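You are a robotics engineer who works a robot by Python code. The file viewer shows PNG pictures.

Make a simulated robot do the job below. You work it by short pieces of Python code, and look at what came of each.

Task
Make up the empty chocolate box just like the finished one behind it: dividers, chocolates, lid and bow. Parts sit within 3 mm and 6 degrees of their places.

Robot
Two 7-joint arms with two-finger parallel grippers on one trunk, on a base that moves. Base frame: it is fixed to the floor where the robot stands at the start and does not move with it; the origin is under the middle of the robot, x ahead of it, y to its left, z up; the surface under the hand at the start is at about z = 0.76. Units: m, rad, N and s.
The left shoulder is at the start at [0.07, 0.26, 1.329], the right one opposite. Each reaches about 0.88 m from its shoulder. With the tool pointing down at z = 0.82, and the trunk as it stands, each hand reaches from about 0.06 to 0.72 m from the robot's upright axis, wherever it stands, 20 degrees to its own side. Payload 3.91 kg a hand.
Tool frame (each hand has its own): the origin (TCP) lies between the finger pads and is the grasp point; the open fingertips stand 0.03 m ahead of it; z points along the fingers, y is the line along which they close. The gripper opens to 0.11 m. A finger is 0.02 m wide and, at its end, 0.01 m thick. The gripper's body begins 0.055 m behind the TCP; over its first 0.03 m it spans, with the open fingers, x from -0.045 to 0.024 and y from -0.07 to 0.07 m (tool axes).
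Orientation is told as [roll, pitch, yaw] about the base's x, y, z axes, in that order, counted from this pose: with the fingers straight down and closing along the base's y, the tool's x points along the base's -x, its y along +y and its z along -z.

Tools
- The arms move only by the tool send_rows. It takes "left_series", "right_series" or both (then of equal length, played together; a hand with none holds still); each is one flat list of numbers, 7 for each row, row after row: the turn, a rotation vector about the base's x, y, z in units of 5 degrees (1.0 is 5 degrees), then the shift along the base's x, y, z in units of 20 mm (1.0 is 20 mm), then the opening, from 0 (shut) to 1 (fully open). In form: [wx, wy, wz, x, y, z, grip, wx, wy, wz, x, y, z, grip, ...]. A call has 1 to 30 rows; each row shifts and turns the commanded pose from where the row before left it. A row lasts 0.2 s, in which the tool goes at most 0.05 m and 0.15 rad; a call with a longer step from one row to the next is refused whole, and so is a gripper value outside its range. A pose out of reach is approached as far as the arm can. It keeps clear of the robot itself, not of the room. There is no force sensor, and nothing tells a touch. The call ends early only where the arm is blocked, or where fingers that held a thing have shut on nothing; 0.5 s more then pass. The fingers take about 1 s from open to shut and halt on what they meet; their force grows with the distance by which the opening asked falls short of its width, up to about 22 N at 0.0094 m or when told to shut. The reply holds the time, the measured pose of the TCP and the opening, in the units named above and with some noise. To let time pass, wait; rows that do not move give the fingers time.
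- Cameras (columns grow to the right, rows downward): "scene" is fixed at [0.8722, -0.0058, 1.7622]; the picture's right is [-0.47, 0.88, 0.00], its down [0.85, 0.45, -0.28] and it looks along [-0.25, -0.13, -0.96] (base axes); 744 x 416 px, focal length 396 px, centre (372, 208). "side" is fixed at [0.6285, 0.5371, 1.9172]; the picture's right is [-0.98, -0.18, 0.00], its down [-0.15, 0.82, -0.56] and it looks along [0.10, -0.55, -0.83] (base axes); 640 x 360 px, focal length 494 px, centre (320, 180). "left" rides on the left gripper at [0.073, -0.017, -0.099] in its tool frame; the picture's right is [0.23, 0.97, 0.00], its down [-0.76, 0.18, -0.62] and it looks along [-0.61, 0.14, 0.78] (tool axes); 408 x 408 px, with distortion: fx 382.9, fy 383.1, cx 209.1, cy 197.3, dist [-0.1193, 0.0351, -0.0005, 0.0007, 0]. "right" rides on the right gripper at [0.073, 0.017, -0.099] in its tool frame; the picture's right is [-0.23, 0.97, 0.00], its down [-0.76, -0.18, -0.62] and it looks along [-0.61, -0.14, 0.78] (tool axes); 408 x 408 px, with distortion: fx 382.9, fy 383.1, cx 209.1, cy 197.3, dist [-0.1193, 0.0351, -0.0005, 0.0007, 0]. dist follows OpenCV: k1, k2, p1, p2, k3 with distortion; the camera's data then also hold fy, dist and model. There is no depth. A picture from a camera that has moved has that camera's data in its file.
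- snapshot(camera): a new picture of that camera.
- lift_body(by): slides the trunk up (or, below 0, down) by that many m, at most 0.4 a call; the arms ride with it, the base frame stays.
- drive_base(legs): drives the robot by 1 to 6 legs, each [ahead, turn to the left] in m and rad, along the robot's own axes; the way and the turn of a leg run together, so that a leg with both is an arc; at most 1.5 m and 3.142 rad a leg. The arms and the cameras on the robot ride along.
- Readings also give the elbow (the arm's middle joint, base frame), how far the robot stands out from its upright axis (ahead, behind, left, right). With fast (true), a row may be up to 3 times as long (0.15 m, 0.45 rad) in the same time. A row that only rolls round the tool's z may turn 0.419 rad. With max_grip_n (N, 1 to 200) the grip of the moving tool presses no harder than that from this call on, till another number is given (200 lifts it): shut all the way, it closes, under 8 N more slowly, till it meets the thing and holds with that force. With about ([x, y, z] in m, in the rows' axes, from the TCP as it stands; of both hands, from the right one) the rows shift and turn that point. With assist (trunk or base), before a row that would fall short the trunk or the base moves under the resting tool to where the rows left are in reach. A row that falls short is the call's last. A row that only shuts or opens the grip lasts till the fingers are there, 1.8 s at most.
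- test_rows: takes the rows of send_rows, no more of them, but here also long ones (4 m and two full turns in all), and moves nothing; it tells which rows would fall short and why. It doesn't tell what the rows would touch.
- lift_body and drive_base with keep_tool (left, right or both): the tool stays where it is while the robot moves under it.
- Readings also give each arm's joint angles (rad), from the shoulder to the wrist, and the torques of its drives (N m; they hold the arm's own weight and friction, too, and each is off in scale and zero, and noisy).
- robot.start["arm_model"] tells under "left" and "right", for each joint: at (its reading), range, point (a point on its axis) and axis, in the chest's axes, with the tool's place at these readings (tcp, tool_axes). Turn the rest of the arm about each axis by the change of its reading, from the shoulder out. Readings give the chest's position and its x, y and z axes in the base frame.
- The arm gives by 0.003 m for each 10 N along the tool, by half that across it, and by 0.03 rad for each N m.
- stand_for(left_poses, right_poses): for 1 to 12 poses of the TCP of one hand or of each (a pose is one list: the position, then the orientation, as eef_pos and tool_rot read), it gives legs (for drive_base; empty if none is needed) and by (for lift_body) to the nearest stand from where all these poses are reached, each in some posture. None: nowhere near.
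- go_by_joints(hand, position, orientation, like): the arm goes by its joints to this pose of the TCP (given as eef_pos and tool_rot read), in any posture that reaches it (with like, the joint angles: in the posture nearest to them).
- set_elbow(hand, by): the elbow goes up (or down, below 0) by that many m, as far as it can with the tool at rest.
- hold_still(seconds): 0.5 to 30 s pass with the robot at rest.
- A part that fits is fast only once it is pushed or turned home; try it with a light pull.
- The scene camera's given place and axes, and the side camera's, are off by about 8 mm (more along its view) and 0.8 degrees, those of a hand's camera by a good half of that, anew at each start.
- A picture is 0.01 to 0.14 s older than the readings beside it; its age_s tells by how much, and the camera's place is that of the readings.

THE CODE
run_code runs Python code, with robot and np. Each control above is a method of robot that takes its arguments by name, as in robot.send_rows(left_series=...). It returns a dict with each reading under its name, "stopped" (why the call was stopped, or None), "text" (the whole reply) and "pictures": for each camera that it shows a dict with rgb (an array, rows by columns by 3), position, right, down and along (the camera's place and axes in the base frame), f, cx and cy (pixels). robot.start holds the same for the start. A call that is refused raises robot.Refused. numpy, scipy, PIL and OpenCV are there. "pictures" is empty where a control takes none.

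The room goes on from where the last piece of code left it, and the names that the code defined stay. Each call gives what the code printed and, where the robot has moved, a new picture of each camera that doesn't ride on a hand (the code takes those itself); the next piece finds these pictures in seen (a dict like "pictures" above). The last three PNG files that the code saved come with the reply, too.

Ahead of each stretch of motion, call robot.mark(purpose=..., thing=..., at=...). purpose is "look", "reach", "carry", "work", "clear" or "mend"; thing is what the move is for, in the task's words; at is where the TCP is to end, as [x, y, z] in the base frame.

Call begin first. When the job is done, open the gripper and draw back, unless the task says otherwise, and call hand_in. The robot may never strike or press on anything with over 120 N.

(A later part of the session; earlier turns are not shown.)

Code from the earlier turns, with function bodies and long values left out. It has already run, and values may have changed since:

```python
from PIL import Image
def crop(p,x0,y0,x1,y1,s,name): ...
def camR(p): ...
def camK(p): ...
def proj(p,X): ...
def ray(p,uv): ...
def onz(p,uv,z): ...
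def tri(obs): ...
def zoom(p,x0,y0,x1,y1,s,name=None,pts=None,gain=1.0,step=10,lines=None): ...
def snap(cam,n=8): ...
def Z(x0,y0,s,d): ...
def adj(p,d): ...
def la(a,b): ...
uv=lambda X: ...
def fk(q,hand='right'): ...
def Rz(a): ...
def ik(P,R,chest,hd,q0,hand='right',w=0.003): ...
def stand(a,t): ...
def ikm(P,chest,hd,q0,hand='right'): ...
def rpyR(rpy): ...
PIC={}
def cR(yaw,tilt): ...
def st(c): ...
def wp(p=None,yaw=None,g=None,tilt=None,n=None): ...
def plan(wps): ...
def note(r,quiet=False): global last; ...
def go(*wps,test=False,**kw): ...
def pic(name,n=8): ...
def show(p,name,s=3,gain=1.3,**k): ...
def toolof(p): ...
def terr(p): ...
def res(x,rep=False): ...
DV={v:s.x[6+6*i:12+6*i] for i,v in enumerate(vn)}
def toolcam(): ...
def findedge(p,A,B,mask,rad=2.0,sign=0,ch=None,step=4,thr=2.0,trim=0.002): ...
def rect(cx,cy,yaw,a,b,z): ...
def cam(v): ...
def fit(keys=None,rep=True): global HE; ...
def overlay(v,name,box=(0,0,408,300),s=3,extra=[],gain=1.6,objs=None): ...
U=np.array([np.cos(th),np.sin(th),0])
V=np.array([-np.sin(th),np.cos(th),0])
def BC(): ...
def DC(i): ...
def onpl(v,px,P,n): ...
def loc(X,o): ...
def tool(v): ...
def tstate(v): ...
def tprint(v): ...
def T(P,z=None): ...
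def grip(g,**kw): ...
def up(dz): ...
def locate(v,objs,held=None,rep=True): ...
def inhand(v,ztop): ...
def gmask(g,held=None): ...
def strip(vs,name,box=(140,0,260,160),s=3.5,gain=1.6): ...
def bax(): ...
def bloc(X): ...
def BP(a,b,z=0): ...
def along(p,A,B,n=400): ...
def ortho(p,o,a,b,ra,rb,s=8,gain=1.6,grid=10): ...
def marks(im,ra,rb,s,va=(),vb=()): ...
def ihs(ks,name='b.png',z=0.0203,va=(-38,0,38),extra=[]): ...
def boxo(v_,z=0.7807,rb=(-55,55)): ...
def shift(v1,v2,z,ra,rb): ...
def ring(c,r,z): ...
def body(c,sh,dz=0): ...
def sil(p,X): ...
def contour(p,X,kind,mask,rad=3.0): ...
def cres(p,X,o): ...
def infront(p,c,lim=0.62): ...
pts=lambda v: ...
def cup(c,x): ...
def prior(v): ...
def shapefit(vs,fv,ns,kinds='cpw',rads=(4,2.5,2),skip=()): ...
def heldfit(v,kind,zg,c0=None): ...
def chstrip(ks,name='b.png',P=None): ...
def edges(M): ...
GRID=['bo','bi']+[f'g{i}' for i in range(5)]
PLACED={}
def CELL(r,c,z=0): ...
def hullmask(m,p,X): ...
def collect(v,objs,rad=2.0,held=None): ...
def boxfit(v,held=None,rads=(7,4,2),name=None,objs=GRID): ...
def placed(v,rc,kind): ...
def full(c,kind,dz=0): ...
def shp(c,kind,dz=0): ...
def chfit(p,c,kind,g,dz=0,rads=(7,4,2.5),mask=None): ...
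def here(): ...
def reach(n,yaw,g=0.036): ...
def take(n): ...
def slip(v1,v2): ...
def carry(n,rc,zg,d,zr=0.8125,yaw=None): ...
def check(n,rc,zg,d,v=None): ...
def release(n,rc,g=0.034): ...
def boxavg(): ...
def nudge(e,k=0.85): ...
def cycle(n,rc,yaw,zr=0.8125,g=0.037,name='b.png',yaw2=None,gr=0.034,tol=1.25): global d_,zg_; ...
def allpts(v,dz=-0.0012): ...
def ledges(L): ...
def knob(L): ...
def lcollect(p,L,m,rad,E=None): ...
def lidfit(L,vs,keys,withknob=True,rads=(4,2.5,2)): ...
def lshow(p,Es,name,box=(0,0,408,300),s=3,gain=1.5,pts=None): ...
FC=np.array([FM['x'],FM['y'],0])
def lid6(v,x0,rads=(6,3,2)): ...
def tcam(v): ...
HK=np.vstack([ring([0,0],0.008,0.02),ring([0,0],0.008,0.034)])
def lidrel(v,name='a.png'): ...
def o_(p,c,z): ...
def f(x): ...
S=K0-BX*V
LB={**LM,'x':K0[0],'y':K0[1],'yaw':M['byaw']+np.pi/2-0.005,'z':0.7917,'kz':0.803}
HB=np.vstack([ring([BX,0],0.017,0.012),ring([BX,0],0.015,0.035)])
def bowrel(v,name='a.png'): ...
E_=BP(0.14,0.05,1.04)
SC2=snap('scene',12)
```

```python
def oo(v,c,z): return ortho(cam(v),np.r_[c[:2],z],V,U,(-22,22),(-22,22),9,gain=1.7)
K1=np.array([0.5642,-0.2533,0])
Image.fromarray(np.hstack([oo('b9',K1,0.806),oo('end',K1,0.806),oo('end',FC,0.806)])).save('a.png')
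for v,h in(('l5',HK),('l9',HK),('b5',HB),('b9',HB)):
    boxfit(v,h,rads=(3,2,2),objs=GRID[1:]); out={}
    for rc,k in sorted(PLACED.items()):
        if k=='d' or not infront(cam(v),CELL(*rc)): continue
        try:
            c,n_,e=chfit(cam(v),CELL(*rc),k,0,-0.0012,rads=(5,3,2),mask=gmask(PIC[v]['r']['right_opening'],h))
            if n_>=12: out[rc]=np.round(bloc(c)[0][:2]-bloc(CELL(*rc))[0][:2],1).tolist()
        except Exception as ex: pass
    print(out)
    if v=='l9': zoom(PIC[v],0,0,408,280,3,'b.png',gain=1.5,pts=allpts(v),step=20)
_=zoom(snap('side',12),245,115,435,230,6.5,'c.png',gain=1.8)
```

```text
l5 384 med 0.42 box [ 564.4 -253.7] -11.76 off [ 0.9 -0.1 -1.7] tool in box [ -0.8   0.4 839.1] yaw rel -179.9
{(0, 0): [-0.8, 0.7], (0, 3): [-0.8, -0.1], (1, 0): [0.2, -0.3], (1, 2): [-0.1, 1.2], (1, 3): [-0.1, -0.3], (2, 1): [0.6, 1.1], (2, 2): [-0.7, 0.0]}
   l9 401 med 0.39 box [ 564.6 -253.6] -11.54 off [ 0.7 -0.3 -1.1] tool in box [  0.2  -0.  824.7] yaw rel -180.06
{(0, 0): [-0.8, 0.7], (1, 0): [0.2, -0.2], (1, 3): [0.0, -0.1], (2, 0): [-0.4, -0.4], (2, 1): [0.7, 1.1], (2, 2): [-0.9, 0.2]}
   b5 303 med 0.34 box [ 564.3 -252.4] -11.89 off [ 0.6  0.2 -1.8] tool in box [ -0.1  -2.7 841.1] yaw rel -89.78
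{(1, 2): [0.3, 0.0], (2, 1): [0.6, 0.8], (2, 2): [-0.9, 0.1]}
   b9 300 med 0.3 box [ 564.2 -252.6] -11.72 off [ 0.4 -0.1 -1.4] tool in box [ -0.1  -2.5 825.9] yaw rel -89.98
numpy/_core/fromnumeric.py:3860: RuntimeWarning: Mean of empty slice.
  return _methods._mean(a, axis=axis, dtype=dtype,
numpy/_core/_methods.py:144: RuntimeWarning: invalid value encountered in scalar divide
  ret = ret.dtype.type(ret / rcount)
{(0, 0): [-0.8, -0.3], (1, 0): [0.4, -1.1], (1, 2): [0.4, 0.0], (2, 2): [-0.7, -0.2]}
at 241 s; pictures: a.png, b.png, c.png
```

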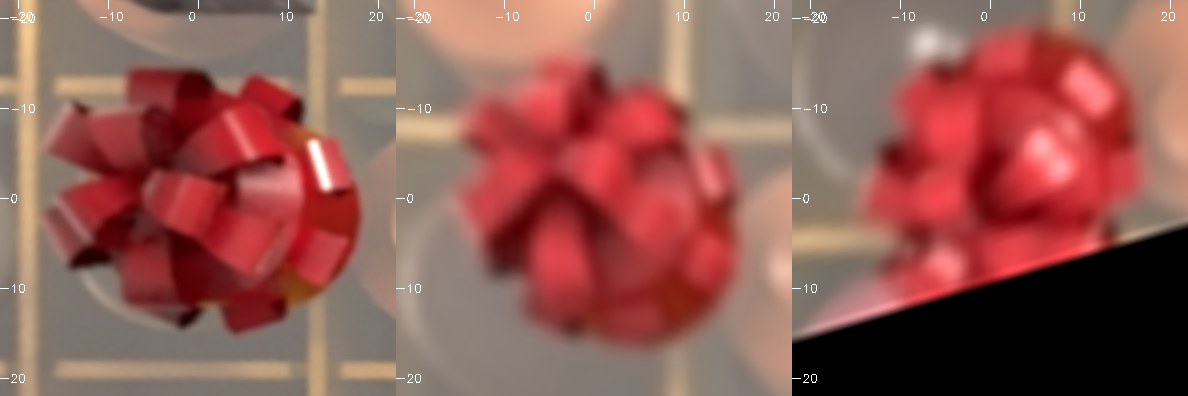

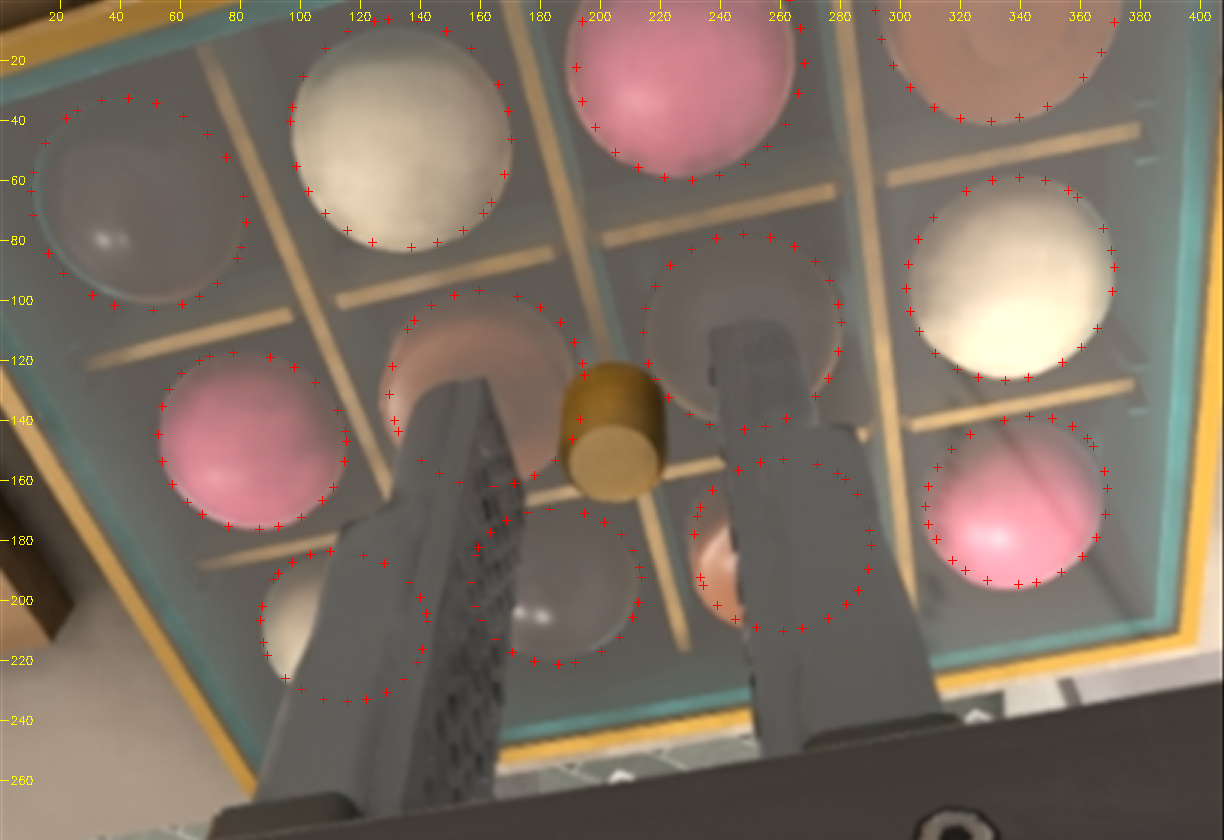

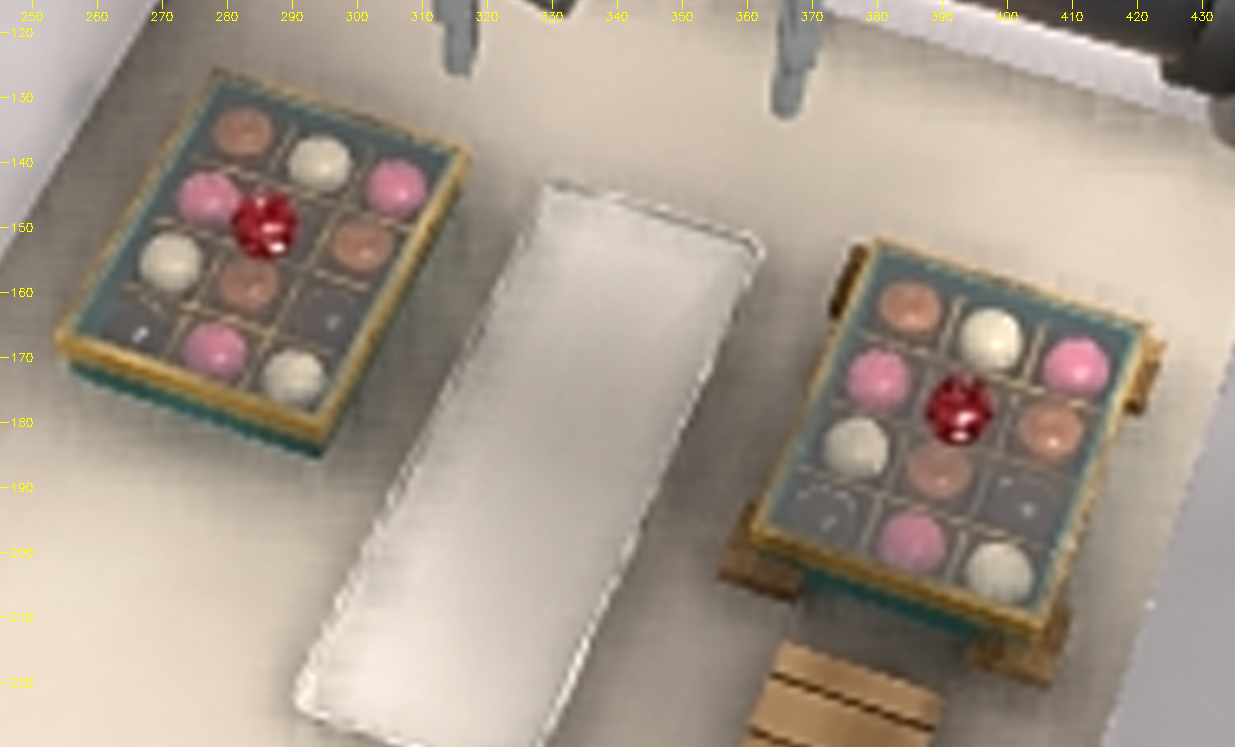

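Request:
hand_in()

```text
Handed in.
```

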